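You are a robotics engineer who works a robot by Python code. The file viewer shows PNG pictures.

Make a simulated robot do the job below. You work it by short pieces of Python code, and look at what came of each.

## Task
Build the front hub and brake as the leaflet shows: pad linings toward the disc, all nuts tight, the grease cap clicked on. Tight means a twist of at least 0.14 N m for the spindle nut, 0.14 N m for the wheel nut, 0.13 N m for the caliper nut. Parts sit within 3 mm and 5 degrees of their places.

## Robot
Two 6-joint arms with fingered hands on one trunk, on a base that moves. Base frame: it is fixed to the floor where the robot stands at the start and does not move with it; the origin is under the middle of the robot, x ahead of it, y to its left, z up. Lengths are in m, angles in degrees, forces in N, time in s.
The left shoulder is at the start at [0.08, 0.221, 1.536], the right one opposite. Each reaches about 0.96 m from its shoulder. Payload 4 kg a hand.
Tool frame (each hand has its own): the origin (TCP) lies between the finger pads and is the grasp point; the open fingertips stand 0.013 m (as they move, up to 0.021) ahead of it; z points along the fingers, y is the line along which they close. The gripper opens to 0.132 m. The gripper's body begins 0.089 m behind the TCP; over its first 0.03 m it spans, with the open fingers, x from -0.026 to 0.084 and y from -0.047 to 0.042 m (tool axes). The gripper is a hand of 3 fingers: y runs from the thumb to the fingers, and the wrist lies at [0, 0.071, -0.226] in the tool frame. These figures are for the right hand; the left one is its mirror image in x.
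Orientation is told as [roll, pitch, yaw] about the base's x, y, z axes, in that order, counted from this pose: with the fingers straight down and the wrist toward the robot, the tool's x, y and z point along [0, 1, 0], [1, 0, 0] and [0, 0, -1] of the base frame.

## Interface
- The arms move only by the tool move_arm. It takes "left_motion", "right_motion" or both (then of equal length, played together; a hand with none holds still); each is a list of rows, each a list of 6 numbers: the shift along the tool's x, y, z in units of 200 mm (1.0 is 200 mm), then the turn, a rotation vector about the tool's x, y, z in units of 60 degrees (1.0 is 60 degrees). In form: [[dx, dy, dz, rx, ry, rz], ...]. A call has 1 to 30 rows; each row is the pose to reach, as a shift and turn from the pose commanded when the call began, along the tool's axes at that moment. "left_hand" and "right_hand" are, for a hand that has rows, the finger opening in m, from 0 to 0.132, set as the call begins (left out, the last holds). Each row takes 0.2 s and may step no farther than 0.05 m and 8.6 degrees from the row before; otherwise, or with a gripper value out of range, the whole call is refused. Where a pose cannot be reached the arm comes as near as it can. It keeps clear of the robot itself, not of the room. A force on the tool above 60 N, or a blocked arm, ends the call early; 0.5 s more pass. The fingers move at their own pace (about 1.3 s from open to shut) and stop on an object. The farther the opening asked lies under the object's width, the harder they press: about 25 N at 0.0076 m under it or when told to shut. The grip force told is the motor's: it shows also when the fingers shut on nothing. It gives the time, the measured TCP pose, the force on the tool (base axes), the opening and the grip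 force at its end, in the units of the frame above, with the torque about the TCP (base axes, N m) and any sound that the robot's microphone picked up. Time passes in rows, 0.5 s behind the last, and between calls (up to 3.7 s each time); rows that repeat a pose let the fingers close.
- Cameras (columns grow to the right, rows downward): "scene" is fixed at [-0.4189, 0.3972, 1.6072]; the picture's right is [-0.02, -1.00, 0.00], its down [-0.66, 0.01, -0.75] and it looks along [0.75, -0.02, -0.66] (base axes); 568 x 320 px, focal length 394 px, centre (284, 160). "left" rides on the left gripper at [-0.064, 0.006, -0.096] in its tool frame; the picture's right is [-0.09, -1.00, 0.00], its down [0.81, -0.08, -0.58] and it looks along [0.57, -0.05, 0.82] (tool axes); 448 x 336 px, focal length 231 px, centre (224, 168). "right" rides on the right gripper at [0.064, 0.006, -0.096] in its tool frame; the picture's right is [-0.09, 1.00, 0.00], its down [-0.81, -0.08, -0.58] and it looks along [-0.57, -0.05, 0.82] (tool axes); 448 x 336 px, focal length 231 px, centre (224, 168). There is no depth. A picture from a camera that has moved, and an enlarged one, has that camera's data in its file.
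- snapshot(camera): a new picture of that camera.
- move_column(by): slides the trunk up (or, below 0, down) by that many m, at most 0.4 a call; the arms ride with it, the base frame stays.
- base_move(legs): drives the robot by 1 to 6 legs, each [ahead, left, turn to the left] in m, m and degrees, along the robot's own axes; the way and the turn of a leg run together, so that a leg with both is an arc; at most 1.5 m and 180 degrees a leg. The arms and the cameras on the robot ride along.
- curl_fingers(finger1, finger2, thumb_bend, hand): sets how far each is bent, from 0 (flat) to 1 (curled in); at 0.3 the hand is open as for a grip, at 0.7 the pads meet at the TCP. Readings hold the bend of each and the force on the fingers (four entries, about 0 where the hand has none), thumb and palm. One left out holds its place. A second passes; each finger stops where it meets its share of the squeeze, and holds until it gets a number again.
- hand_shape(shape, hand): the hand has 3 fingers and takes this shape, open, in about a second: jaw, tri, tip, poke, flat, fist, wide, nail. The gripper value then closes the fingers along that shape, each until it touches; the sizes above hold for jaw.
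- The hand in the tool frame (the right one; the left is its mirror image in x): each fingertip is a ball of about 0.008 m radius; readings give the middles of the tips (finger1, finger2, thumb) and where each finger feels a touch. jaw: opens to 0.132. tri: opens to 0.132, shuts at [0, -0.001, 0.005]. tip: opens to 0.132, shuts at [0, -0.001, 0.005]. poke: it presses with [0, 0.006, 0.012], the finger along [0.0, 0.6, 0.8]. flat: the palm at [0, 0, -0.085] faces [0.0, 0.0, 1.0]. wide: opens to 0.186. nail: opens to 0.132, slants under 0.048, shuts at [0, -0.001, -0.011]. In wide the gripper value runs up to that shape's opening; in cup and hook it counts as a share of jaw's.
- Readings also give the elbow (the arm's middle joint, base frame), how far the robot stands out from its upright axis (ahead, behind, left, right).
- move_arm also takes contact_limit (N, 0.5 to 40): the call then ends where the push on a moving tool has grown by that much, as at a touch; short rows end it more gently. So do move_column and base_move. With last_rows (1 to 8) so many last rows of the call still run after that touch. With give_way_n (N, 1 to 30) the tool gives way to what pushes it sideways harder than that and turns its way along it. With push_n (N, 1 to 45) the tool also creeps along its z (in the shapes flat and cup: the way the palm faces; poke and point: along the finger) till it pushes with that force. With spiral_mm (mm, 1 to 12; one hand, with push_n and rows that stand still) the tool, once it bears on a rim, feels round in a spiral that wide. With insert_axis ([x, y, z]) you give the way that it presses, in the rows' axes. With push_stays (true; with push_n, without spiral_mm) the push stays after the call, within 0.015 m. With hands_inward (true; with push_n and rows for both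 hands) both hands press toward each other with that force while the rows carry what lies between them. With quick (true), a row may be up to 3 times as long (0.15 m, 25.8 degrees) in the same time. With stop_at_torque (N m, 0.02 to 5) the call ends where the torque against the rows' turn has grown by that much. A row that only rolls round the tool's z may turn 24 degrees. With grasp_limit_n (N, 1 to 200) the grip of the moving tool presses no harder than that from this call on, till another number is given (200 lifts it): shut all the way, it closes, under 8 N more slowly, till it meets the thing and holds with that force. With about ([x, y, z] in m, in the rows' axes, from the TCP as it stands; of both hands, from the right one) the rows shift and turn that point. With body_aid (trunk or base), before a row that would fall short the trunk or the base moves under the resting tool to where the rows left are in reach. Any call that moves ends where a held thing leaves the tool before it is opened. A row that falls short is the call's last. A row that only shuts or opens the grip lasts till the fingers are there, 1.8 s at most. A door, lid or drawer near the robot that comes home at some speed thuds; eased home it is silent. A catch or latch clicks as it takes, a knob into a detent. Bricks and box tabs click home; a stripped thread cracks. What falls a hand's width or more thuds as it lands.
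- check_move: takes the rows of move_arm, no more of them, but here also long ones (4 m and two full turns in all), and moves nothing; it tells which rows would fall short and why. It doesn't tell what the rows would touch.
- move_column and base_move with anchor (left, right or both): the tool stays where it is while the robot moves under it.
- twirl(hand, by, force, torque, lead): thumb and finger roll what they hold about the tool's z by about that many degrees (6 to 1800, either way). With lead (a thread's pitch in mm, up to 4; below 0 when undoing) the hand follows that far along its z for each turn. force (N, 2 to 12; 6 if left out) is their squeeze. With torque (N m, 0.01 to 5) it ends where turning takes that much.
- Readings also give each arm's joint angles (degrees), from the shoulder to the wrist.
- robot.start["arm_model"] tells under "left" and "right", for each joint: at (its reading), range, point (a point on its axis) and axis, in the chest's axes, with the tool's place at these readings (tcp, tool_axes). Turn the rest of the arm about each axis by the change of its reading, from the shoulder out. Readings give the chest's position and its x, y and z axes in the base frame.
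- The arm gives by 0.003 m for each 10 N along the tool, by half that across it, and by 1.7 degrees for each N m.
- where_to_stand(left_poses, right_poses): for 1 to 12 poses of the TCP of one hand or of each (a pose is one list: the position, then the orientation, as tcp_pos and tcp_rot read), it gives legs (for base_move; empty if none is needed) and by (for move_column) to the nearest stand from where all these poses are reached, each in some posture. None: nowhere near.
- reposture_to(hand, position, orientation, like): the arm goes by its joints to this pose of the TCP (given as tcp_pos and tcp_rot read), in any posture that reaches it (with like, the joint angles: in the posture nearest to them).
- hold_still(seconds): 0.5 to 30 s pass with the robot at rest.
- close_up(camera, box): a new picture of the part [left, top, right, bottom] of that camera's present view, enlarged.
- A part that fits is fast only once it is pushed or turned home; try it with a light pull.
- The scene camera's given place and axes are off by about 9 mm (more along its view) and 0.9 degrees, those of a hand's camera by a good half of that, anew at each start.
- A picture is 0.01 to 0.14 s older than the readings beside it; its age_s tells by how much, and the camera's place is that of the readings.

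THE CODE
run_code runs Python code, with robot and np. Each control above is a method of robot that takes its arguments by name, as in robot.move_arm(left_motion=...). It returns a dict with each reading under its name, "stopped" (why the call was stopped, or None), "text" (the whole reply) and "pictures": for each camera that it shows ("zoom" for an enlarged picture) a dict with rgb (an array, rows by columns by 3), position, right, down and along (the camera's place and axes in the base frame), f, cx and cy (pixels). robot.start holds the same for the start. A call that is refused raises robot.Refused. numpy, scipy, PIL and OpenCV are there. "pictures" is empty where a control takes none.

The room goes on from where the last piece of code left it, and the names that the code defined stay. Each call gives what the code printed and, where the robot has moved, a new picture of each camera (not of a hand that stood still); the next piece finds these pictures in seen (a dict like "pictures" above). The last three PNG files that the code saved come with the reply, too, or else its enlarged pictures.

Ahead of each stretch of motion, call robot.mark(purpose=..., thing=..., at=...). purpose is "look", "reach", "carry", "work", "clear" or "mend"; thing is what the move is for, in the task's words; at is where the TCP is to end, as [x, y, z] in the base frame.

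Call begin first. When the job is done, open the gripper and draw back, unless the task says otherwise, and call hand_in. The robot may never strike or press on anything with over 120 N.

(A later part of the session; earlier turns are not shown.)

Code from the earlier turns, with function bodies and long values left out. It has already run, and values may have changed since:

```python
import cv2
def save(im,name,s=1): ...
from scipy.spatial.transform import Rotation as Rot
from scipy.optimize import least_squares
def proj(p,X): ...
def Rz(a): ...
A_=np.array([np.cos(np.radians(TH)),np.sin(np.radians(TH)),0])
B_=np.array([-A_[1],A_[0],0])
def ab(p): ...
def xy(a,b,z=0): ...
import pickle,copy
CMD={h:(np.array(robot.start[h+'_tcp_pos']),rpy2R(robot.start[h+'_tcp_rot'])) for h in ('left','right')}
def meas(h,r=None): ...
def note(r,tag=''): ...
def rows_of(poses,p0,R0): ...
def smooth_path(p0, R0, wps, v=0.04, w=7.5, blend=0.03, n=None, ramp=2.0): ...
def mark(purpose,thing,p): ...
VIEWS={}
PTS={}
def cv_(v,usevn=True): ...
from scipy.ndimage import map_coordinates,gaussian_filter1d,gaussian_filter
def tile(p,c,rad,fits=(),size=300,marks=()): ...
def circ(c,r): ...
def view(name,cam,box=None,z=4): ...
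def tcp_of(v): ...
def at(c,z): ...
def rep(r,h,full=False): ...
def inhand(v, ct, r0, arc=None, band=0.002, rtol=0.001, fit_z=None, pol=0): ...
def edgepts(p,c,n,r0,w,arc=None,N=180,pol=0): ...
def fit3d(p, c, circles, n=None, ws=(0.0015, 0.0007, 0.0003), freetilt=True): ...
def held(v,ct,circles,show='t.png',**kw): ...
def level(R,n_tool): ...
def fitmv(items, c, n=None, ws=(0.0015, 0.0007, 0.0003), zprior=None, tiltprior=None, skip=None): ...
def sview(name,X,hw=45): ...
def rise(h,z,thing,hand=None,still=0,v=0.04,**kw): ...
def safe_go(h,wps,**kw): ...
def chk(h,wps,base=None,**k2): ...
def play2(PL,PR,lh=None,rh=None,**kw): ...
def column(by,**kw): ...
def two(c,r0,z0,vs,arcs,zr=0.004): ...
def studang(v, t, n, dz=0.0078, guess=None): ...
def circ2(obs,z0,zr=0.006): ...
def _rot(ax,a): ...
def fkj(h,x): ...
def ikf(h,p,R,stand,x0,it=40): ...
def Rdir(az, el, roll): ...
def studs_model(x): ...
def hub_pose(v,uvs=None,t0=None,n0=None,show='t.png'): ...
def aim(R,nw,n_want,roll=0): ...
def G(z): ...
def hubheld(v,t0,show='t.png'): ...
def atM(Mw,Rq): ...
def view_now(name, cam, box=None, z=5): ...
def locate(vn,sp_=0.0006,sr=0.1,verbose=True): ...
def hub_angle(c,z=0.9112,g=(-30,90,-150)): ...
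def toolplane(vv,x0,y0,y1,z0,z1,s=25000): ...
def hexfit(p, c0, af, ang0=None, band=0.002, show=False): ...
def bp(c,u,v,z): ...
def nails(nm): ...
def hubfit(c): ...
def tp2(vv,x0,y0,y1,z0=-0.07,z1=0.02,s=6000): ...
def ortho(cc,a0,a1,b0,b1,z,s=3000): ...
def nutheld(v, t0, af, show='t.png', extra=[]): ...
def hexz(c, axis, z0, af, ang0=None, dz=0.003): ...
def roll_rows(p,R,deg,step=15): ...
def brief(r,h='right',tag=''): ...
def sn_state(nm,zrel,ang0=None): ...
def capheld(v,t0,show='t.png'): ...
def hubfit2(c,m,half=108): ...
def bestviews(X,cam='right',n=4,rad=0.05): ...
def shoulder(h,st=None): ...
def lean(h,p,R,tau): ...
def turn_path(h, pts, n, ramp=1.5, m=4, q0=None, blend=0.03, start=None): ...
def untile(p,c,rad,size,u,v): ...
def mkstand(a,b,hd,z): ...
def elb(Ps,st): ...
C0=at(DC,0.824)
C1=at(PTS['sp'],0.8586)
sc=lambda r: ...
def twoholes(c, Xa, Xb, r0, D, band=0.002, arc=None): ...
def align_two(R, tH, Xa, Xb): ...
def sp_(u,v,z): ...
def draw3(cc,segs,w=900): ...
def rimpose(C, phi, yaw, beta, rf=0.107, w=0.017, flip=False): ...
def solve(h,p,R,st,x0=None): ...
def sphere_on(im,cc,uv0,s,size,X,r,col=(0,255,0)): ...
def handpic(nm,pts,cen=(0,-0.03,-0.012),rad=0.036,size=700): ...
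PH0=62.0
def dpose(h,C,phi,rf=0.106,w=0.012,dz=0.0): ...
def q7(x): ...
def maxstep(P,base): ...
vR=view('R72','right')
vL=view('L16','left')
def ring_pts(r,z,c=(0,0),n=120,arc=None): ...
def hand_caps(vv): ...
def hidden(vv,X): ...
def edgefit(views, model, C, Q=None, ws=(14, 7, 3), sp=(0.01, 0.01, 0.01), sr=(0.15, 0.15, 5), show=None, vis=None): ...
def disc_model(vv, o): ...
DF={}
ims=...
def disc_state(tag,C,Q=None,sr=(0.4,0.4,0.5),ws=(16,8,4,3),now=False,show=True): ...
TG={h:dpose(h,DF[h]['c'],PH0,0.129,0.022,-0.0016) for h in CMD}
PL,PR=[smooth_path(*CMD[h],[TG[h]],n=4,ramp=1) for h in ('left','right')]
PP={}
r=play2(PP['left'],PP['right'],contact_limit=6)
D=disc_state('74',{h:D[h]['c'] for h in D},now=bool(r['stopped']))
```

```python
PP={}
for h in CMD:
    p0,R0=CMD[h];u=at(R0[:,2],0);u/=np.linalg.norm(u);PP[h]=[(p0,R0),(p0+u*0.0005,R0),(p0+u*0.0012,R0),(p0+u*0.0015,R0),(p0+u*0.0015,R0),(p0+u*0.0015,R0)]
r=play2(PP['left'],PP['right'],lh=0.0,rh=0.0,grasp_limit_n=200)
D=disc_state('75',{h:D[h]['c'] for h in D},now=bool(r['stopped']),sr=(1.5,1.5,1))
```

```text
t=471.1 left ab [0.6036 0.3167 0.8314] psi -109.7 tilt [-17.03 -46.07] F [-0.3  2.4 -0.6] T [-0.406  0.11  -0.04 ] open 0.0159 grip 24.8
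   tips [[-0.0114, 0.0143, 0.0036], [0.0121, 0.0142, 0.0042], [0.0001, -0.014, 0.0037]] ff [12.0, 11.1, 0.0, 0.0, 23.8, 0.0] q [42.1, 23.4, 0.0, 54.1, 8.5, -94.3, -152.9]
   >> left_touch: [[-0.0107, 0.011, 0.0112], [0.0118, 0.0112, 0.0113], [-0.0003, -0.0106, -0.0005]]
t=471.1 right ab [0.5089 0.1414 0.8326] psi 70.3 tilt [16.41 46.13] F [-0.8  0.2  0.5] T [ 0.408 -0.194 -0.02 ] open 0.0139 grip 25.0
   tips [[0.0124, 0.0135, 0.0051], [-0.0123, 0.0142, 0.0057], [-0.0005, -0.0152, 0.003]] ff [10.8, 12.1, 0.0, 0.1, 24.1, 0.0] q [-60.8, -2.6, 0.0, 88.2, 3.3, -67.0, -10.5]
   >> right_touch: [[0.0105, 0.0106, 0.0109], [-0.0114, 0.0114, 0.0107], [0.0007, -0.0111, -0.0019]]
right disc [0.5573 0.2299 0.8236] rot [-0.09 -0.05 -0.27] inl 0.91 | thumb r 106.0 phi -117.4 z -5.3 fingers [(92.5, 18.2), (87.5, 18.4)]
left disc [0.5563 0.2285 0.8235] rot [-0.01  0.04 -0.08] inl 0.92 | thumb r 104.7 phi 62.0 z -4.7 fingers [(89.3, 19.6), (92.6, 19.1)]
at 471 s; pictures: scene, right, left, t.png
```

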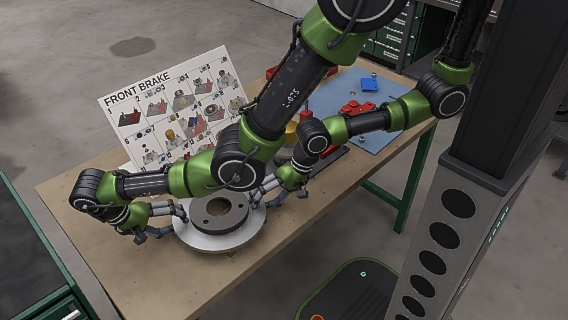

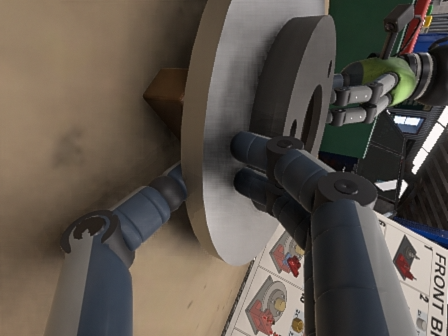

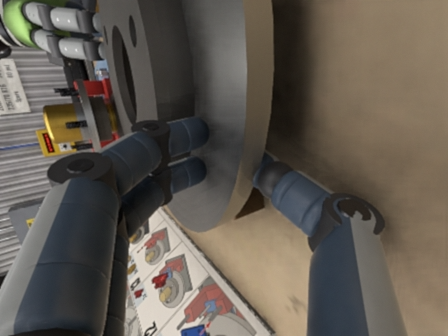

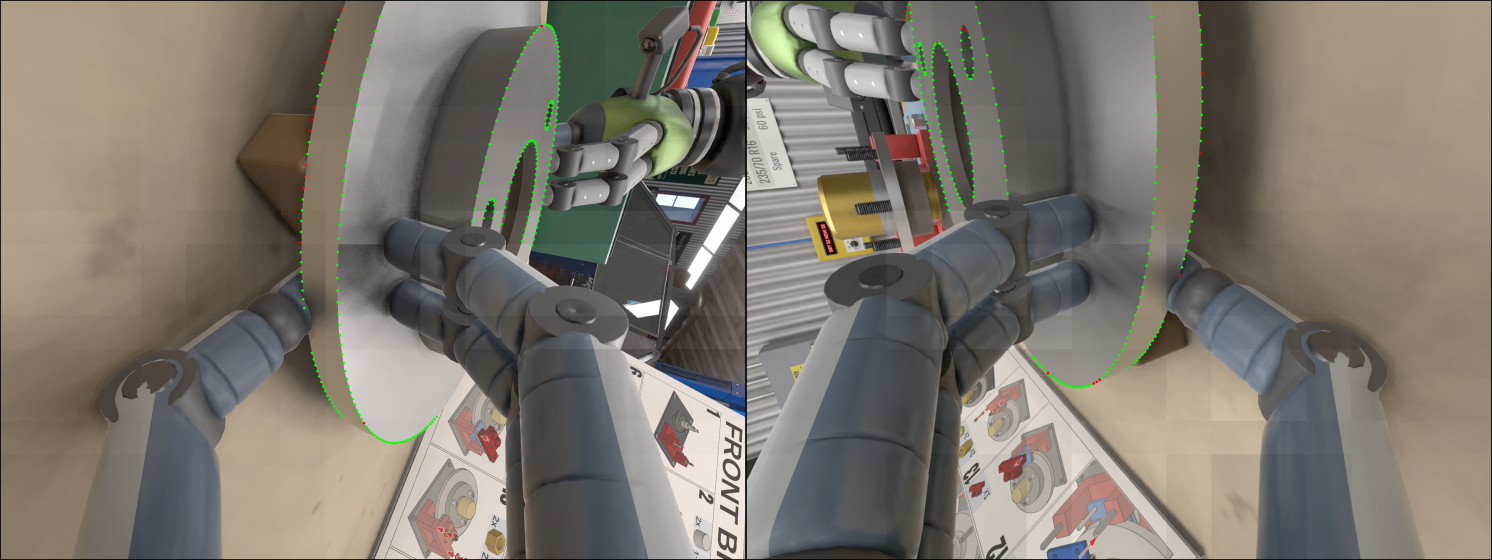

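```python
mark('carry','disc',dpose('right',C1,PH0-18.8)[0])
def col2(by,**kw):
    old=copy.deepcopy(CMD);r=note(robot.move_column(by=by,**kw))
    for h in CMD: CMD[h]=meas(h) if r['stopped'] else (old[h][0]+[0,0,by],old[h][1]);rep(r,h)
    print(r['chest position'],r['trunk travel left (down, up)']);return r
r=col2(0.015)
D=disc_state('76',{h:D[h]['c']+[0,0,0.009] for h in D},{h:D[h]['Q'] for h in D},sr=(3,3,1),ws=(30,16,8,4,3))
```

```text
t=472.2 left ab [0.6053 0.317  0.8482] psi -109.5 tilt [-16.99 -46.19] F [  0.5  -1.  -17.5] T [-0.4    0.131  0.03 ] open 0.0154 grip 25.2
   tips [[-0.0118, 0.0082, 0.0032], [0.0128, 0.0082, 0.002], [0.0004, -0.0184, 0.003]] ff [7.3, 7.6, 0.0, 0.0, 32.0, 0.0] q [42.1, 22.8, 0.0, 55.2, 8.6, -95.0, -152.7]
   >> left_touch: [[-0.0111, 0.0047, 0.0104], [0.0111, 0.0055, 0.01], [-0.0004, -0.016, -0.0027]]
t=472.2 right ab [0.509  0.1427 0.8477] psi 70.3 tilt [16.19 46.1 ] F [  0.8   0.2 -17. ] T [ 0.408 -0.18  -0.01 ] open 0.0139 grip 25.2
   tips [[0.0118, 0.0088, 0.0032], [-0.0113, 0.009, 0.0037], [0.0001, -0.0182, 0.0036]] ff [6.6, 7.8, 0.1, 0.0, 31.3, 0.0] q [-60.9, -2.7, 0.0, 88.5, 3.3, -67.1, -10.4]
   >> right_touch: [[0.0111, 0.0052, 0.0099], [-0.011, 0.0054, 0.0111], [0.0002, -0.016, -0.0031]]
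[0.2127, 0.0729, 1.4648] [-0.719, 0.121]
right disc [0.5577 0.2304 0.8348] rot [-0.13  0.12 -0.33] inl 0.89 | thumb r 106.4 phi -117.6 z -4.5 fingers [(95.5, 18.8), (91.1, 18.7)]
left disc [0.5576 0.2288 0.8351] rot [-0.03  0.14 -0.13] inl 0.91 | thumb r 107.0 phi 62.0 z -3.5 fingers [(92.1, 19.2), (97.1, 19.8)]
at 472 s; pictures: scene, right, left, t.png
```

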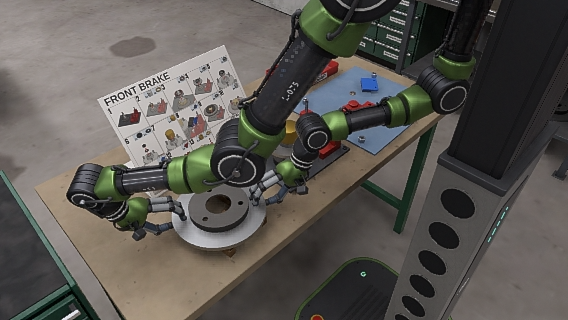

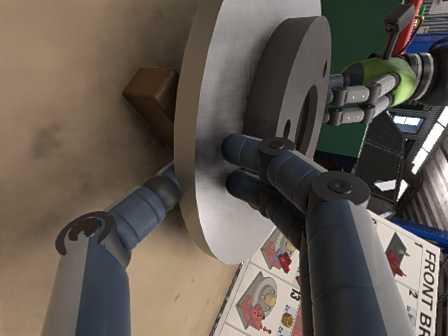

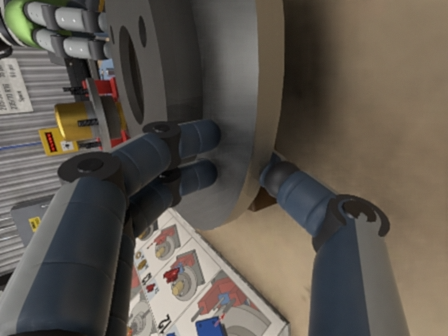

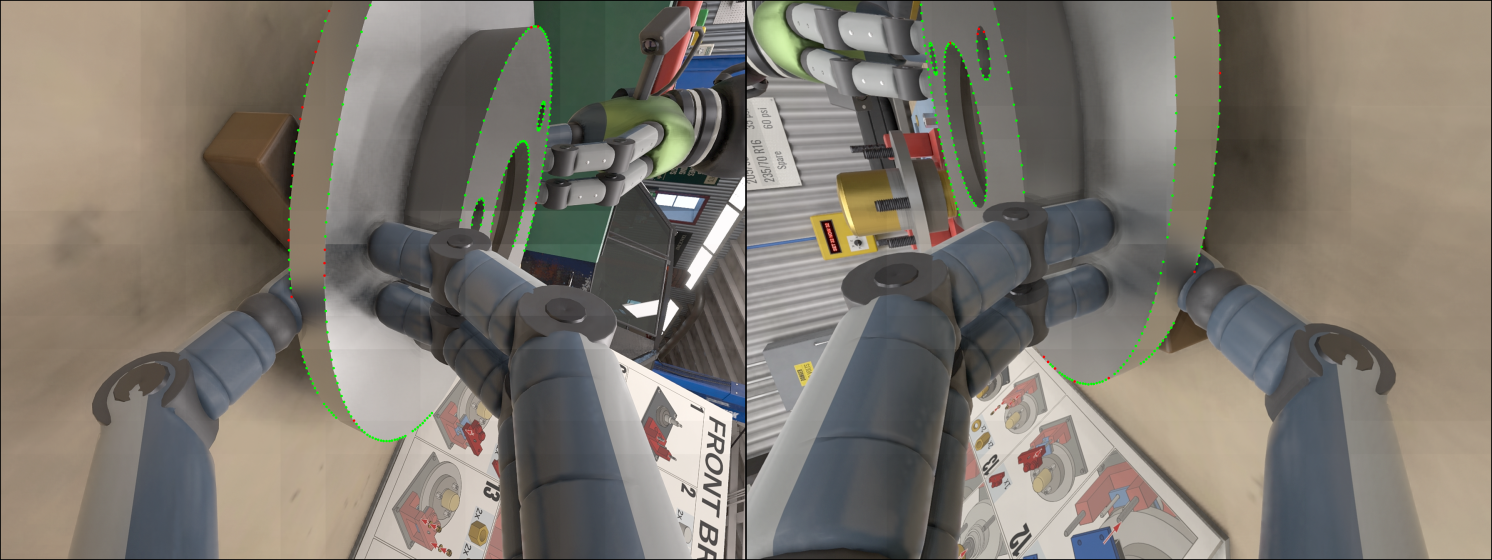

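```python
r=col2(0.114)
D=disc_state('77',{h:D[h]['c']+[0,0,0.114] for h in D},{h:D[h]['Q'] for h in D},sr=(3,3,1),ws=(30,16,8,4,3))
```

```text
t=473.9 left ab [0.6053 0.3175 0.9612] psi -109.7 tilt [-16.9  -46.01] F [ -0.2  -1.9 -17.3] T [-0.542  0.184  0.01 ] open 0.015 grip 25.0
   tips [[-0.0118, 0.0082, 0.0032], [0.0128, 0.0082, 0.002], [0.0004, -0.0184, 0.003]] ff [7.5, 8.0, 0.0, 0.1, 33.2, 0.0] q [42.1, 22.3, 0.0, 56.3, 8.5, -95.1, -152.6]
   >> left_touch: [[-0.0109, 0.0045, 0.0098], [0.0112, 0.0045, 0.0094], [-0.0001, -0.0171, -0.0038]]
t=473.9 right ab [0.51   0.1414 0.9612] psi 70.3 tilt [16.21 45.87] F [  1.5   1.2 -17.9] T [ 0.621 -0.231  0.08 ] open 0.0145 grip 24.9
   tips [[0.0118, 0.0088, 0.0032], [-0.0117, 0.0084, 0.0027], [-0.0001, -0.0191, 0.0043]] ff [8.7, 9.5, 0.0, 0.0, 34.7, 0.0] q [-60.8, -2.6, 0.0, 88.7, 3.3, -68.1, -10.5]
   >> right_touch: [[0.0109, 0.0061, 0.0115], [-0.0122, 0.0057, 0.0114], [0.0004, -0.0172, -0.0048]]
[0.2141, 0.0731, 1.5783] [-0.833, 0.007]
right disc [0.5574 0.2297 0.9475] rot [-0.1   0.08 -0.17] inl 0.91 | thumb r 106.3 phi -117.5 z -5.1 fingers [(95.4, 19.3), (92.2, 19.1)]
left disc [0.5579 0.2291 0.9473] rot [-0.11  0.13  0.08] inl 0.9 | thumb r 107.1 phi 62.1 z -3.3 fingers [(92.2, 19.3), (97.0, 19.9)]
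at 474 s; pictures: scene, right, left, t.png
```

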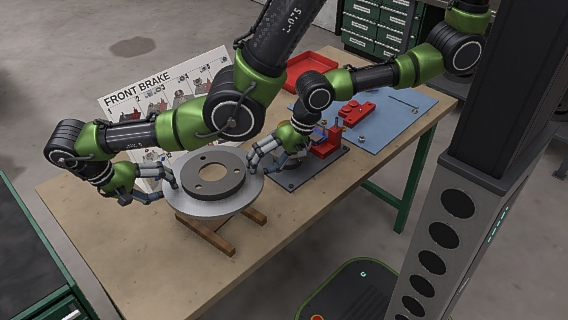

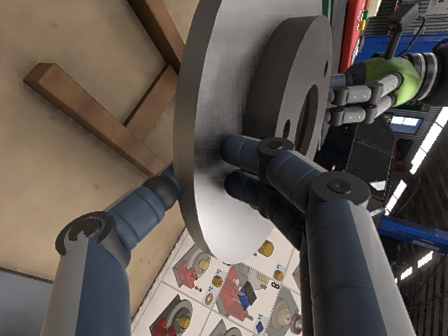

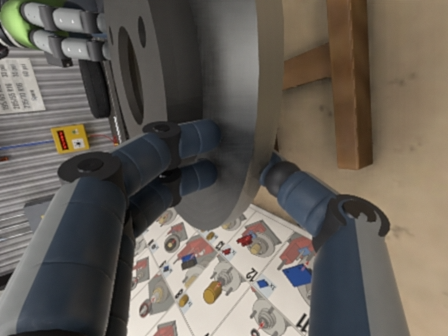

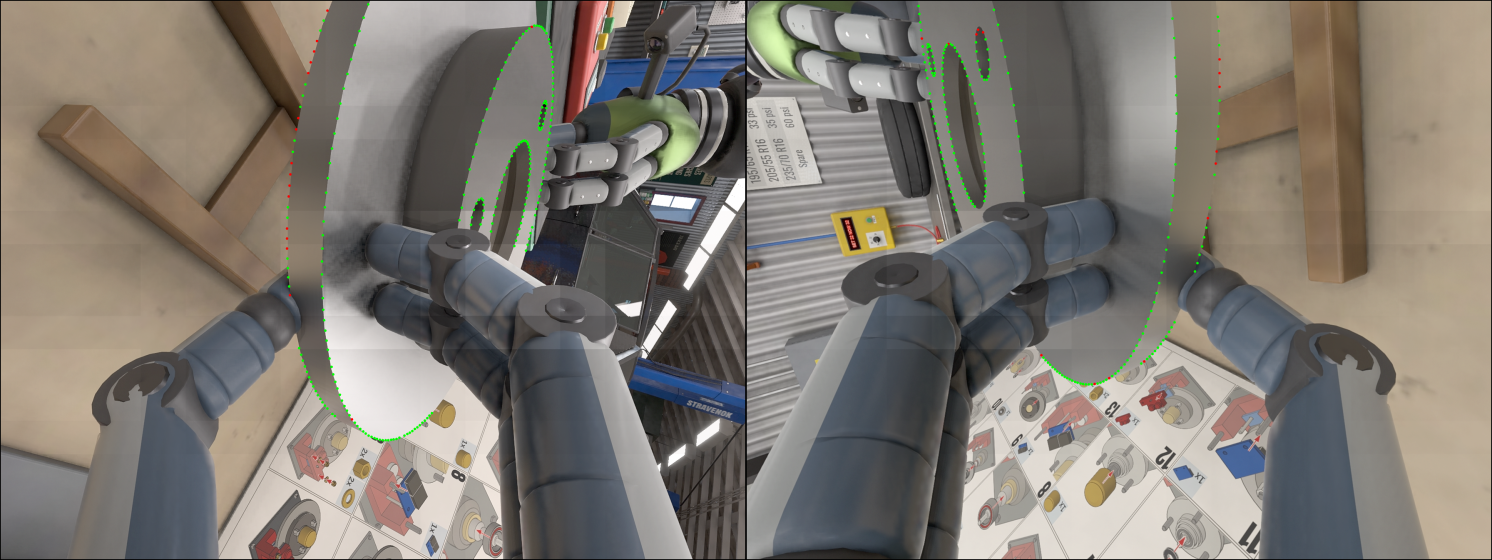

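```python
def rigid(Cf,Ct,rv,n,ramp=3.0):
    tt=np.linspace(0,n,n*20+1);vel=np.minimum(1,np.minimum(tt,n-tt)/ramp);s=np.r_[0,np.cumsum((vel[1:]+vel[:-1])/2)];s=(s/s[-1])[20::20];out={}
    for h in CMD:
        p0,R0=CMD[h];out[h]=[]
        for u in s:
            Q=Rot.from_rotvec(np.array(rv)*u).as_matrix();out[h].append((Cf+(Ct-Cf)*u+Q@(p0-Cf),Q@R0))
    return out
Cn=(D['left']['c']+D['right']['c'])/2;Ct=at(PTS['sp'],Cn[2])+xy(0.0006,0.0003)
PP=rigid(Cn,Ct,[0,0,np.radians(-18.75)],22,5)
t_=robot.check_move(left_motion=rows_of(PP['left'],*CMD['left']),right_motion=rows_of(PP['right'],*CMD['right']))['text'];print(t_[:200]);assert 'every row' in t_
r=play2(PP['left'],PP['right'])
D=disc_state('78',{h:D[h]['c']+Ct-Cn for h in D},{h:Rz(-18.75)@D[h]['Q'] for h in D},sr=(3,3,2),ws=(40,20,8,4,3),now=bool(r['stopped']))
s=sview('S5',at(PTS['sp'],0.93),50);save(s,'s.png',1.4)
```

```text
every row is in reach
left fingertips at the last pose, as now bent (base frame): [[0.469, 0.459, 0.967], [0.492, 0.462, 0.967], [0.479, 0.473, 0.943]]
right fingertips at the last pose, as now bent (
t=479.7 left ab [0.6682 0.0074 0.9617] psi -128.4 tilt [-30.59 -37.96] F [ -2.   -0.8 -17.6] T [-0.585  0.444 -0.11 ] open 0.0154 grip 25.0
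   tips [[-0.0118, 0.0082, 0.0032], [0.0128, 0.0082, 0.002], [0.0004, -0.0184, 0.003]] ff [10.5, 7.6, 0.1, 0.1, 35.5, 0.0] q [0.7, 17.8, 0.0, 63.4, 13.9, -93.0, -130.2]
   >> left_touch: [[-0.0112, 0.0054, 0.0107], [0.0119, 0.0052, 0.0095], [0.0003, -0.0189, -0.0064]]
t=479.7 right ab [ 0.5229 -0.1272  0.9628] psi 51.4 tilt [30.38 38.06] F [  0.6  -0.5 -17.3] T [ 0.586 -0.501 -0.02 ] open 0.0146 grip 25.1
   tips [[0.0118, 0.0088, 0.0032], [-0.0117, 0.0084, 0.0027], [-0.0001, -0.0191, 0.0043]] ff [8.7, 10.8, 0.0, 0.0, 36.3, 0.0] q [-26.9, -32.4, 0.0, 112.0, 8.3, -63.0, -27.4]
   >> right_touch: [[0.0124, 0.006, 0.0112], [-0.0108, 0.0063, 0.0115], [-0.0001, -0.0181, -0.0064]]
right disc [ 0.5972 -0.0596  0.9491] rot [ -0.07  -0.01 -19.26] inl 0.89 | thumb r 106.5 phi -117.6 z -4.9 fingers [(95.6, 19.4), (92.3, 19.3)]
left disc [ 0.5958 -0.0609  0.9479] rot [  0.     0.09 -18.94] inl 0.92 | thumb r 107.0 phi 62.1 z -3.1 fingers [(91.8, 19.5), (96.8, 20.1)]
at 480 s; pictures: scene, right, left, t.png, s.png
```

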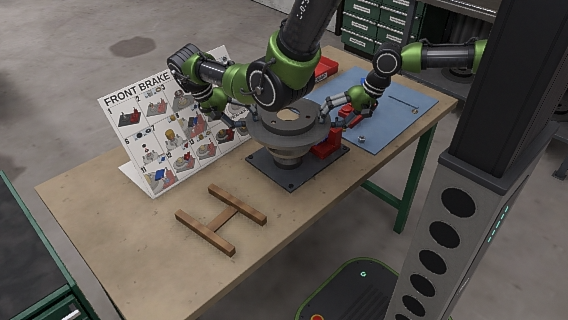

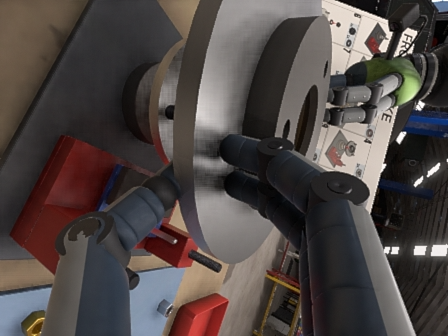

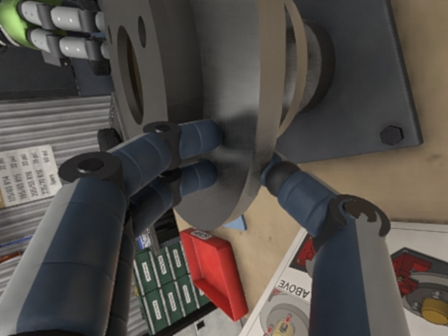

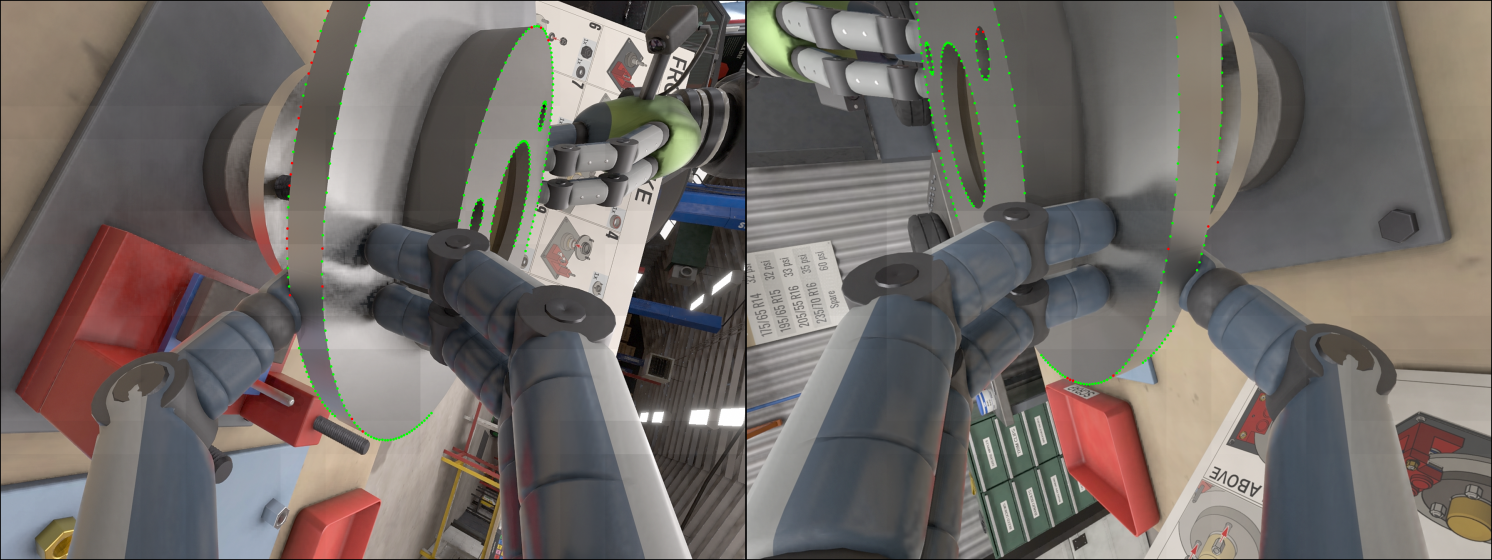

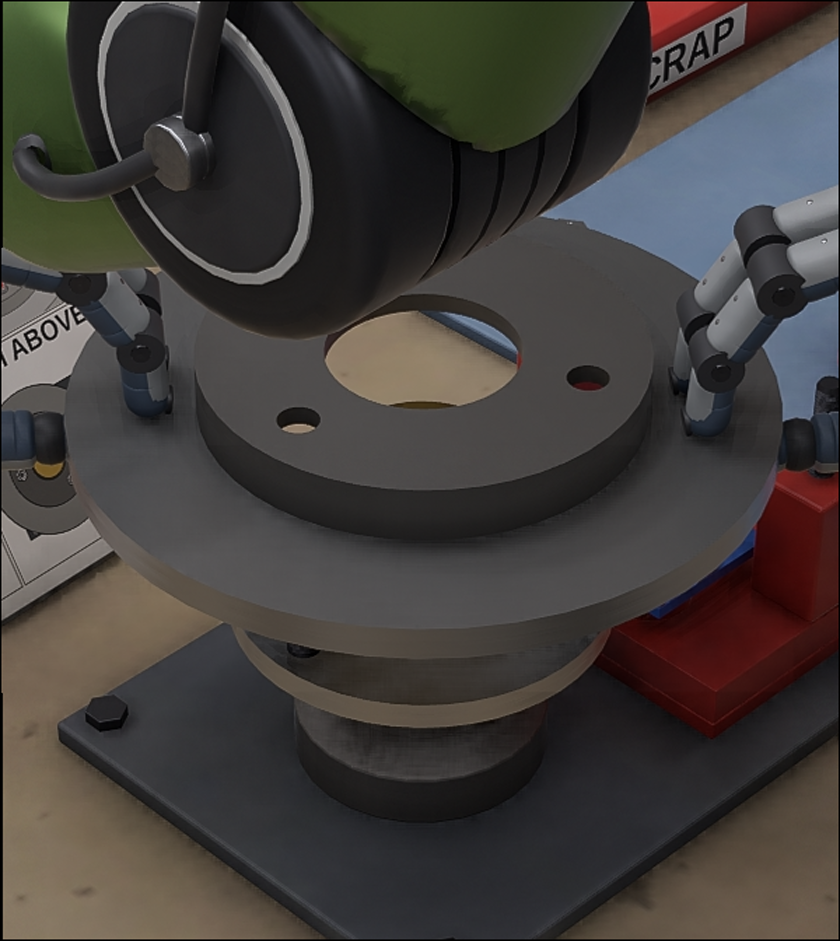

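```python
def hub_model(vv,o):
    d=ab(o);m=np.degrees(np.arctan2(d[1],d[0]));hw={'scene':50,'right':42,'left':38}[vv['cam']]
    parts=[ring_pts(0.0684,0,n=70,arc=(m,hw)),ring_pts(0.0684,-0.008,n=70,arc=(m,hw+8))]
    return np.vstack([a for a,b in parts]),np.vstack([b for a,b in parts])
def disc_model_s(vv,o):
    d=ab(o);m=np.degrees(np.arctan2(d[1],d[0]))
    parts=[ring_pts(0.1198,0,n=70,arc=(m,70)),ring_pts(0.1199,0.0123,n=90,arc=(m,80)),ring_pts(0.0759,0.0325,n=90,arc=(m,100)),ring_pts(0.0329,0.0325,n=60,arc=(m,120))]+[ring_pts(0.0068,0.0325,(0.056*np.cos(a),0.056*np.sin(a)),n=24) for a in np.radians([108,-132])]
    return np.vstack([a for a,b in parts]),np.vstack([b for a,b in parts])
def rel_check(D,S):
    ims=[];H0=at(PTS['sp'],0.883)
    Cm=(D['left']['c']+D['right']['c'])/2
    fs=edgefit([VIEWS[S]],disc_model_s,Cm,D['left']['Q'],ws=(10,5,3),sp=(0.003,0.003,0.001),sr=(0.3,0.3,2))
    for nm,f,vv in (('scene',fs,VIEWS[S]),('right',D['right'],D['right']['v']),('left',D['left'],D['left']['v'])):
        g=edgefit([vv],hub_model,H0,ws=(14,7,3),sp=(0.003,0.003,0.001),sr=(0.1,0.1,0.1));ims+=g['ims']
        print(nm,'hub',g['x'][:3].round(1),g['sd'][:3].round(1),round(g['inl'],2),'disc-hub',(ab(f['c']-g['c'])*1000).round(1),'rot',ab(np.degrees(Rot.from_matrix(f['Q']).as_rotvec())).round(2),round(f['inl'],2))
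    save(np.hstack([fs['ims'][0]]+ims),'t.png',0.7);return fs
fs=rel_check(D,'S5')
```

```text
scene hub [ 1.3 -1.5  0.3] [0.9 0.9 0.9] 0.5 disc-hub [-1.   0.9 64.8] rot [  0.07   0.15 -18.88] 0.95
right hub [ 2.   0.4 -0.1] [0.6 0.4 0.9] 1.0 disc-hub [-0.8 -0.3 66.3] rot [ -0.07  -0.01 -19.26] 0.89
left hub [-0.5 -1.9  0.2] [0.4 0.7 0.9] 0.97 disc-hub [ 0.2  0.7 64.7] rot [  0.     0.09 -18.94] 0.92
at 480 s; pictures: t.png
```

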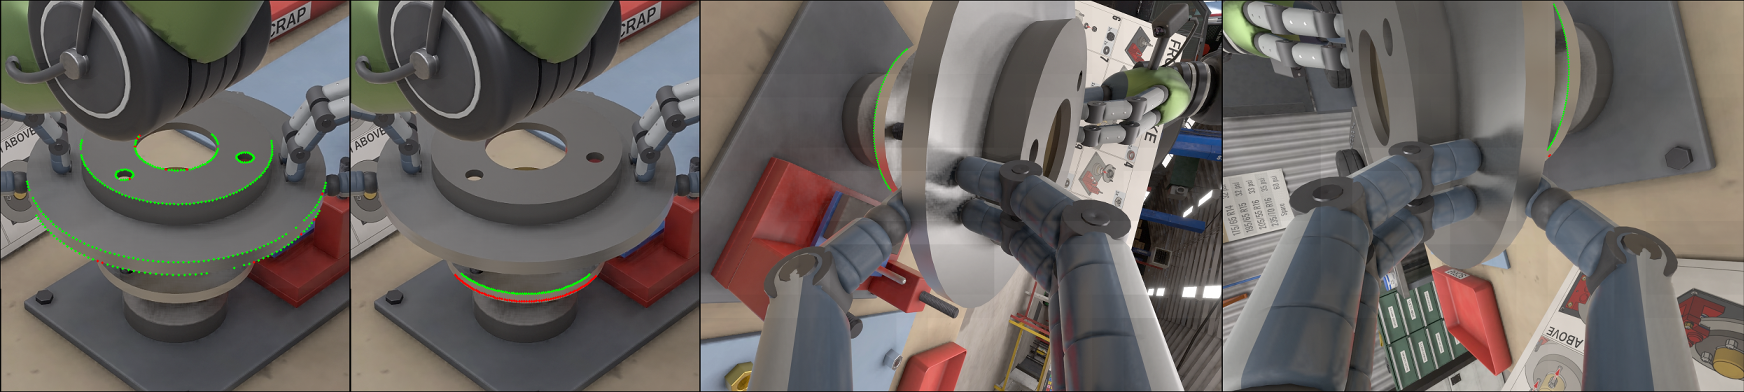

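```python
r=col2(-0.034)
D=disc_state('79',{h:D[h]['c']+[0,0,-0.034] for h in D},{h:D[h]['Q'] for h in D},sr=(3,3,2),ws=(30,16,8,4,3),show=False)
s=sview('S6',at(PTS['sp'],0.92),50)
fs=edgefit([VIEWS['S6']],disc_model_s,(D['left']['c']+D['right']['c'])/2,D['left']['Q'],ws=(10,5,3),sp=(0.003,0.003,0.001),sr=(0.3,0.3,2));print(ab(fs['c']),fs['inl'])
save(tile(s,at(PTS['sp'],0.935),0.06,[circ(at(PTS['sp'],0.937),0.0297),circ(at(PTS['sp'],0.933),0.032)],900),'s.png')
```

```text
t=480.6 left ab [0.6713 0.0076 0.9275] psi -128.4 tilt [-30.67 -37.89] F [ -2.2  -0.9 -16.8] T [-0.579  0.494 -0.04 ] open 0.0153 grip 24.9
   tips [[-0.0118, 0.0082, 0.0032], [0.0128, 0.0082, 0.002], [0.0004, -0.0184, 0.003]] ff [10.5, 8.3, 0.1, 0.1, 35.8, 0.0] q [0.8, 18.1, 0.0, 62.2, 13.9, -92.1, -130.5]
   >> left_touch: [[-0.011, 0.0046, 0.011], [0.0112, 0.0056, 0.0098], [0.0005, -0.0198, -0.0062]]
t=480.6 right ab [ 0.5232 -0.1278  0.9284] psi 51.6 tilt [30.14 38.19] F [  2.9   1.2 -16.8] T [ 0.612 -0.415 -0.01 ] open 0.0144 grip 24.6
   tips [[0.0126, 0.0083, 0.003], [-0.0119, 0.0082, 0.0025], [-0.0001, -0.0191, 0.0043]] ff [8.9, 8.5, 0.0, 0.0, 34.9, 0.0] q [-26.8, -32.2, 0.0, 111.2, 8.4, -62.4, -27.6]
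   >> right_touch: [[0.0122, 0.0058, 0.0111], [-0.0113, 0.0059, 0.0107], [0.0001, -0.0183, -0.0058]]
[0.2182, 0.0697, 1.5488] [-0.799, 0.041]
right disc [ 0.5973 -0.0598  0.9146] rot [ -0.25   0.11 -19.15] inl 0.89 | thumb r 106.5 phi -117.6 z -4.9 fingers [(96.3, 19.1), (92.6, 19.2)]
left disc [ 0.5978 -0.06    0.9143] rot [ -0.09   0.18 -18.96] inl 0.91 | thumb r 107.1 phi 62.1 z -3.0 fingers [(91.9, 19.5), (96.8, 20.0)]
[ 0.5972 -0.0606  0.9144] 0.9676470588235294
at 481 s; pictures: scene, right, left, s.png
```

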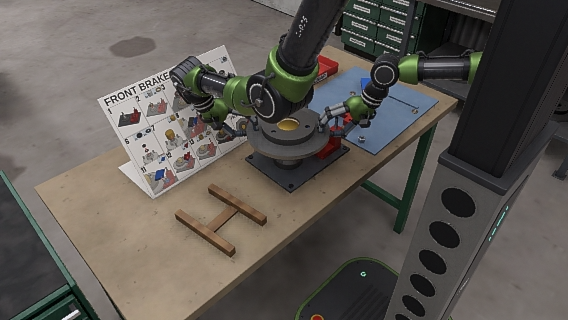

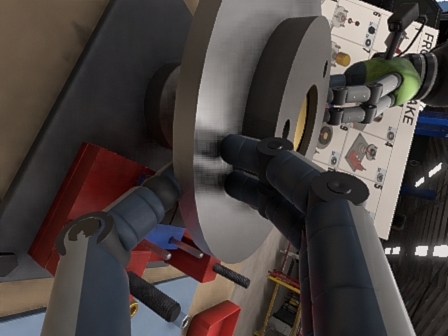

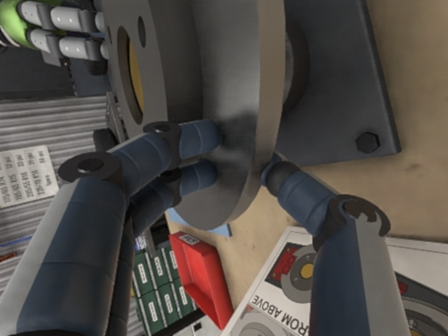

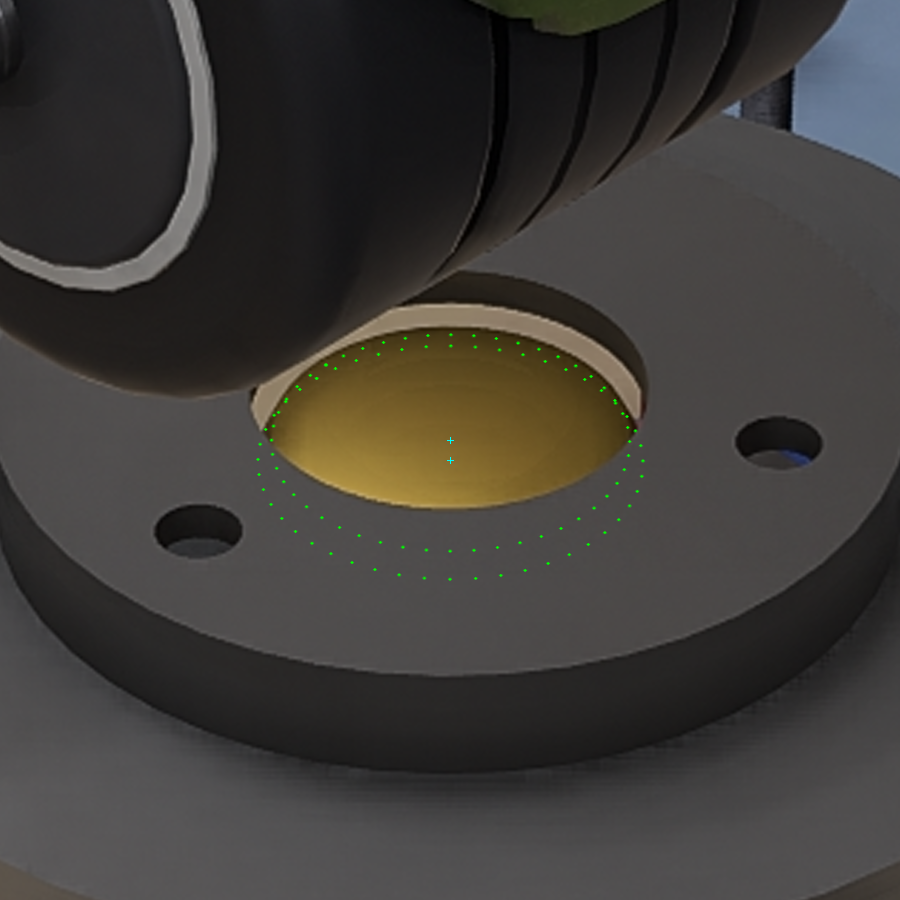

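```python
z0=D['left']['c'][2];zt0=meas('left')[0][2]
r=col2(-0.050,contact_limit=6)
dz=meas('left')[0][2]-zt0;print(dz)
D=disc_state('80',{h:D[h]['c']+[0,0,dz] for h in D},{h:D[h]['Q'] for h in D},sr=(3,3,2),ws=(30,16,8,4,3),now=True)
s=sview('S7',at(PTS['sp'],0.90),50);save(s,'s.png',1.4)
```

```text
t=484.2 left ab [0.6704 0.0067 0.8783] psi -128.5 tilt [-30.66 -37.9 ] F [ -2.6  -2.3 -17.4] T [-0.549  0.452 -0.05 ] open 0.0153 grip 24.8
   tips [[-0.0118, 0.0082, 0.0032], [0.0128, 0.0082, 0.002], [0.0004, -0.0184, 0.003]] ff [9.9, 8.4, 0.0, 0.0, 35.3, 0.1] q [0.8, 18.1, 0.0, 62.3, 13.9, -92.3, -130.4]
   >> left_touch: [[-0.0109, 0.0055, 0.0113], [0.0125, 0.0055, 0.0102], [0.0005, -0.019, -0.0054]]
t=484.2 right ab [ 0.5241 -0.1265  0.8788] psi 51.5 tilt [30.24 38.17] F [  2.4   2.  -17.1] T [ 0.591 -0.437  0.02 ] open 0.0142 grip 24.9
   tips [[0.0126, 0.0083, 0.003], [-0.0119, 0.0082, 0.0025], [-0.0001, -0.0184, 0.0051]] ff [9.1, 8.3, 0.0, 0.0, 34.6, 0.0] q [-26.6, -32.2, 0.0, 111.3, 8.5, -62.7, -27.7]
   >> right_touch: [[0.0127, 0.005, 0.011], [-0.012, 0.0046, 0.0109], [0.0004, -0.0186, -0.0062]]
[0.2173, 0.0698, 1.4976] [-0.749, 0.091]
-0.04920000000000002
right disc [ 0.5974 -0.0599  0.8639] rot [ -0.15   0.09 -19.22] inl 0.84 | thumb r 105.4 phi -117.7 z -4.6 fingers [(96.2, 19.3), (92.5, 19.4)]
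left disc [ 0.5974 -0.0618  0.8649] rot [ -0.07  -0.01 -18.78] inl 0.92 | thumb r 107.2 phi 62.0 z -3.0 fingers [(92.1, 19.6), (96.9, 20.1)]
at 484 s; pictures: scene, right, left, t.png, s.png
```

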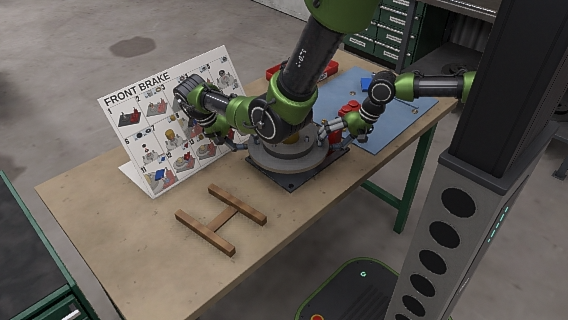

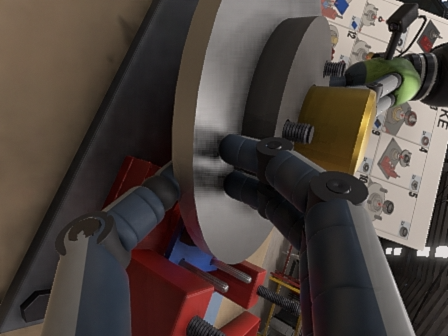

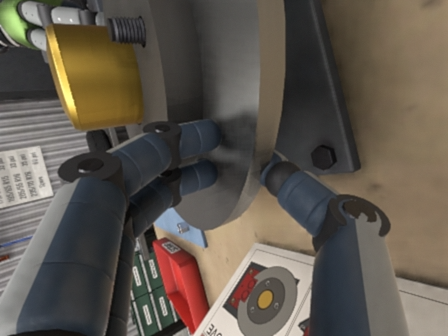

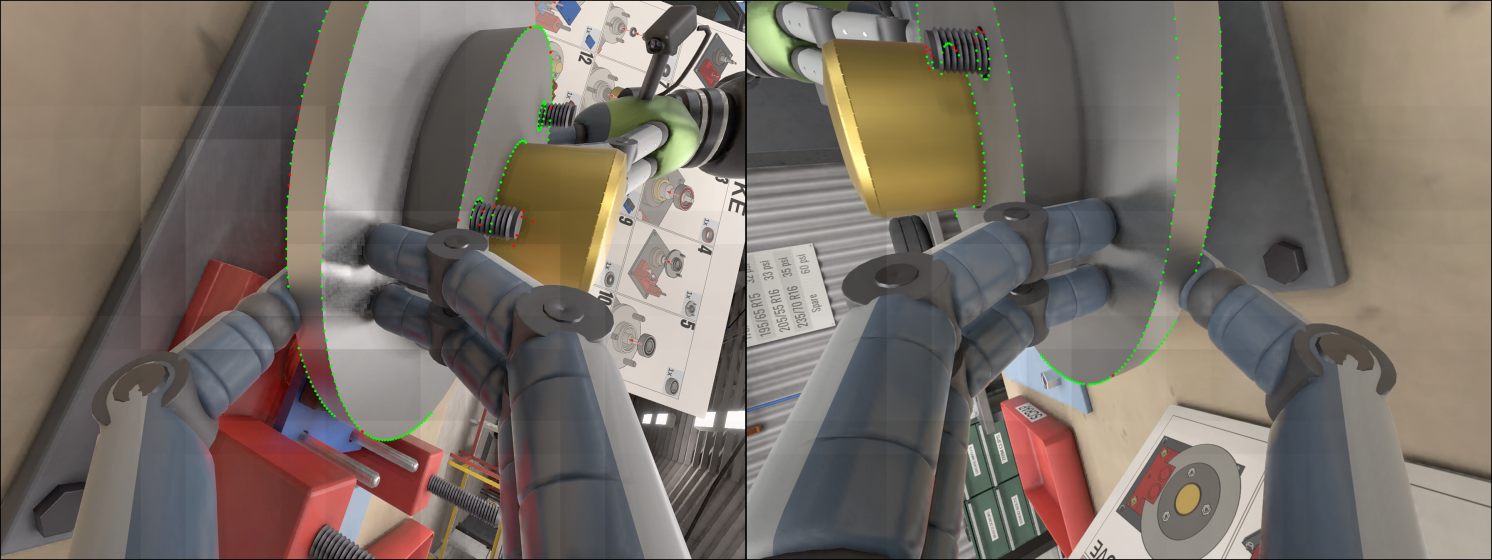

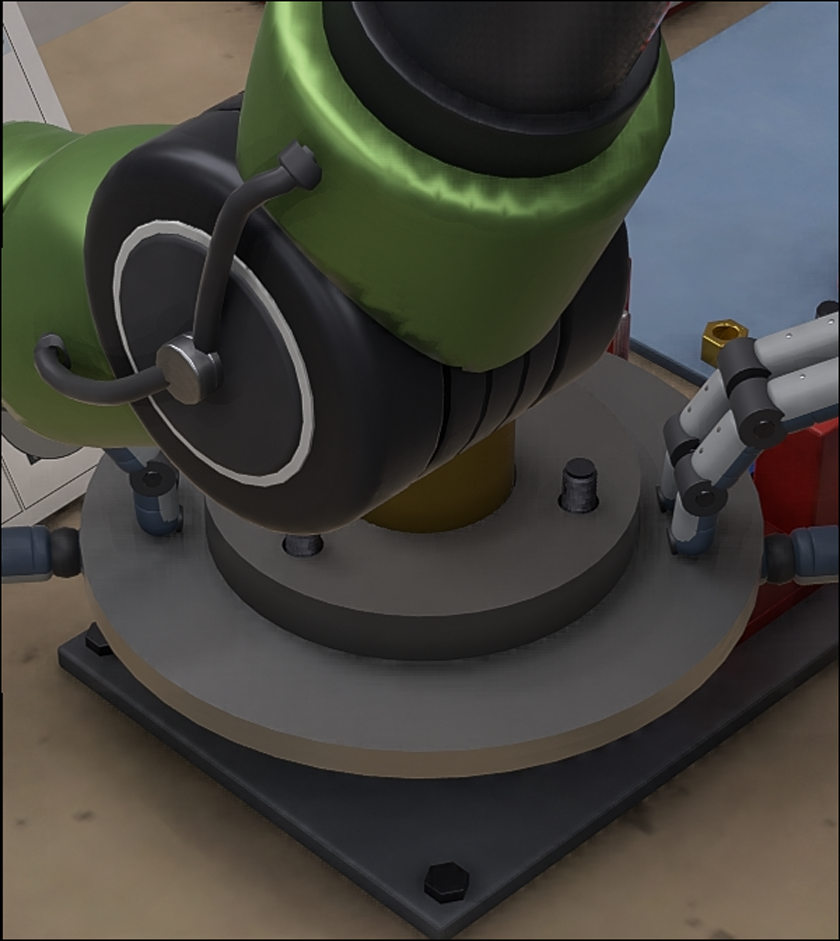

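```python
zt0=meas('left')[0][2]
r=col2(-0.012,contact_limit=15)
dz=meas('left')[0][2]-zt0;print(dz)
D=disc_state('81',{h:D[h]['c']+[0,0,max(dz,-0.006)] for h in D},{h:D[h]['Q'] for h in D},sr=(3,3,2),ws=(30,16,8,4,3),now=True)
```

```text
t=485.8 left ab [0.6705 0.0089 0.8715] psi -128.3 tilt [-30.59 -37.76] F [ -2.5  -1.9 -11.9] T [-0.433  0.314  0.02 ] open 0.0141 grip 25.5
   tips [[-0.0119, 0.0077, 0.002], [0.0128, 0.0082, 0.002], [0.0, -0.0161, 0.0042]] ff [9.0, 9.5, 0.0, 0.1, 30.3, 0.0] q [0.8, 17.9, 0.0, 63.7, 13.7, -93.3, -130.0]
   >> left_touch: [[-0.0112, 0.0061, 0.0112], [0.0121, 0.0058, 0.0114], [-0.0001, -0.0162, -0.0014]]
   >> stopped: the force on the tool changed by as much as was asked; the commanded pose is now the measured one
t=485.8 right ab [ 0.5226 -0.128   0.8714] psi 51.6 tilt [29.99 38.16] F [  0.1   1.7 -10.5] T [ 0.448 -0.342  0.04 ] open 0.013 grip 24.9
   tips [[0.0126, 0.0083, 0.003], [-0.012, 0.0077, 0.0016], [0.0, -0.0162, 0.0039]] ff [10.8, 8.8, 0.0, 0.1, 31.5, 0.0] q [-26.4, -32.2, 0.0, 112.5, 8.4, -64.2, -27.8]
   >> right_touch: [[0.0118, 0.006, 0.0122], [-0.0128, 0.0064, 0.0109], [-0.0002, -0.017, -0.0024]]
   >> stopped: the force on the tool changed by as much as was asked; the commanded pose is now the measured one
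[0.2156, 0.0687, 1.4862] [-0.742, 0.098]
-0.006799999999999917
right disc [ 0.5965 -0.0589  0.8587] rot [ -0.17  -0.07 -18.98] inl 0.8 | thumb r 105.6 phi -117.7 z -2.0 fingers [(96.4, 19.3), (93.8, 19.4)]
left disc [ 0.5972 -0.0611  0.8584] rot [ -0.12   0.01 -18.59] inl 0.86 | thumb r 105.7 phi 62.1 z -1.8 fingers [(94.0, 19.6), (97.6, 19.9)]
at 486 s; pictures: scene, right, left, t.png
```

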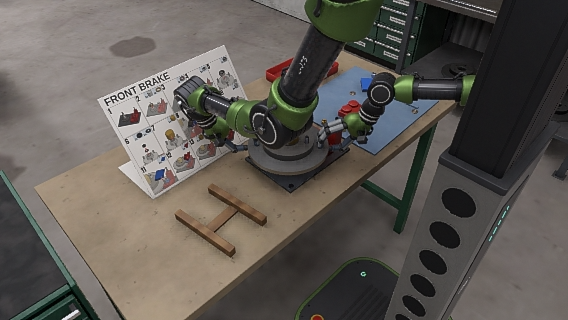

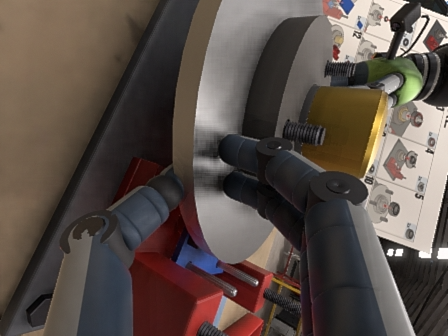

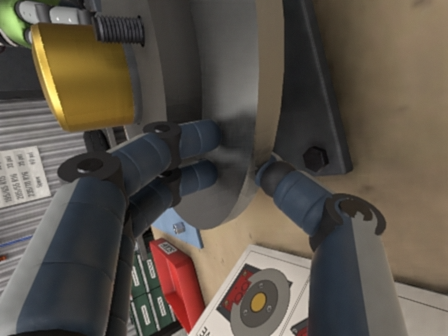

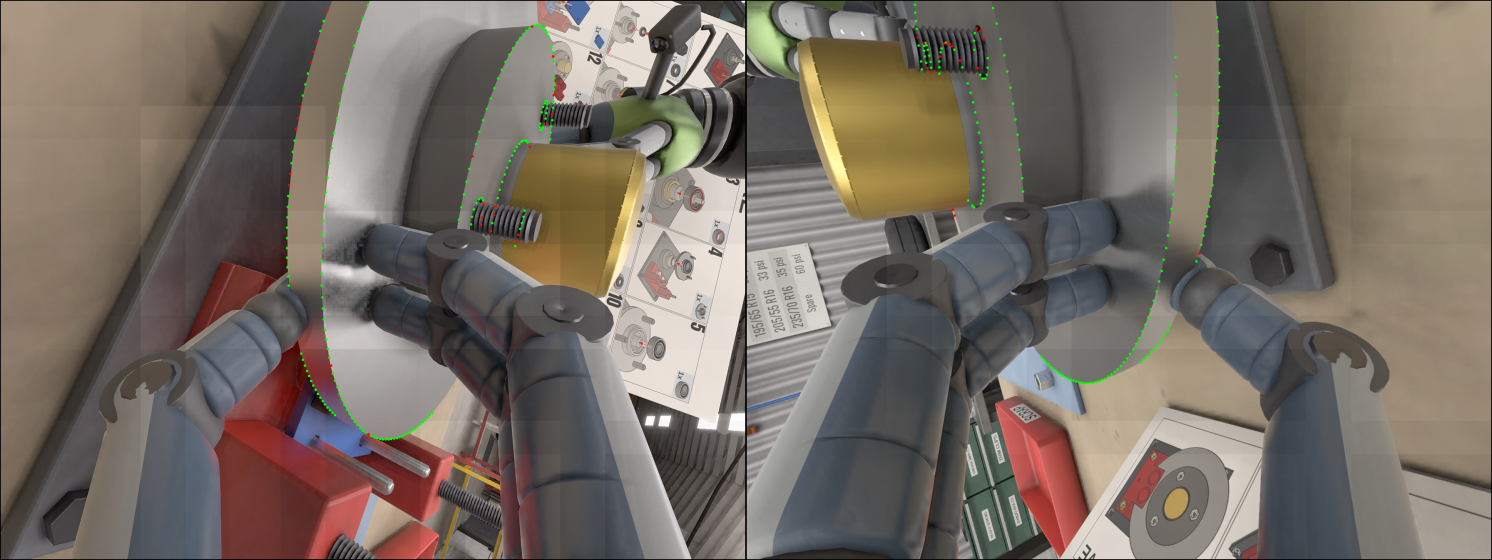

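```python
PP={}
for h in CMD:
    CMD[h]=D[h]['tcp'];p0,R0=CMD[h];u=at(R0[:,2],0);u/=np.linalg.norm(u);p1=p0+[0,0,-0.0042]
    PP[h]=[(p0+[0,0,-0.002],R0),(p1,R0),(p1,R0),(p1-u*0.002,R0)]+smooth_path(p1-u*0.002,R0,[(p1-u*0.036,R0)],n=5,ramp=1)
mark('clear','disc',PP['right'][-1][0]+[0,0,0.095])
r=play2(PP['left'],PP['right'],lh=0.026,rh=0.026,contact_limit=25)
D=disc_state('82',{h:D[h]['c'] for h in D},{h:D[h]['Q'] for h in D},sr=(3,3,2),ws=(30,16,8,4,3),now=True)
```

```text
t=489.2 left ab [0.6934 0.0358 0.8686] psi -129.1 tilt [-30.37 -38.  ] F [0.5 0.9 0.1] T [-0.     0.014 -0.04 ] open 0.0231 grip 0.0
   tips [[-0.0117, 0.0135, 0.0029], [0.0117, 0.0125, 0.0032], [0.0001, -0.0208, 0.0043]] ff [0.9, 0.0, 0.1, 0.0, 0.0, 0.0] q [4.0, 23.0, 0.0, 55.1, 13.4, -90.3, -134.0]
   >> left_touch: [[-0.0142, 0.0109, 0.0118], -, -]
t=489.2 right ab [ 0.503  -0.1559  0.8683] psi 51.5 tilt [30.38 38.19] F [-0.3 -0.   0.4] T [0.021 0.022 0.   ] open 0.0262 grip 0.1
   tips [[0.0111, 0.0211, 0.005], [-0.012, 0.0205, 0.0053], [-0.0003, -0.0222, 0.0045]] ff [0.0, 0.0, 0.1, 0.0, 0.0, 0.1] q [-19.3, -36.4, 0.0, 113.1, 11.1, -61.5, -36.4]
right disc [ 0.5971 -0.0596  0.8588] rot [ -0.14  -0.05 -19.11] inl 0.82 | thumb r 142.8 phi -115.2 z -12.4 fingers [(121.7, 24.3), (119.0, 23.5)]
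left disc [ 0.5968 -0.0613  0.8584] rot [ -0.01  -0.03 -18.67] inl 0.81 | thumb r 143.7 phi 64.0 z -9.9 fingers [(126.0, 19.9), (129.0, 19.0)]
at 489 s; pictures: scene, right, left, t.png
```

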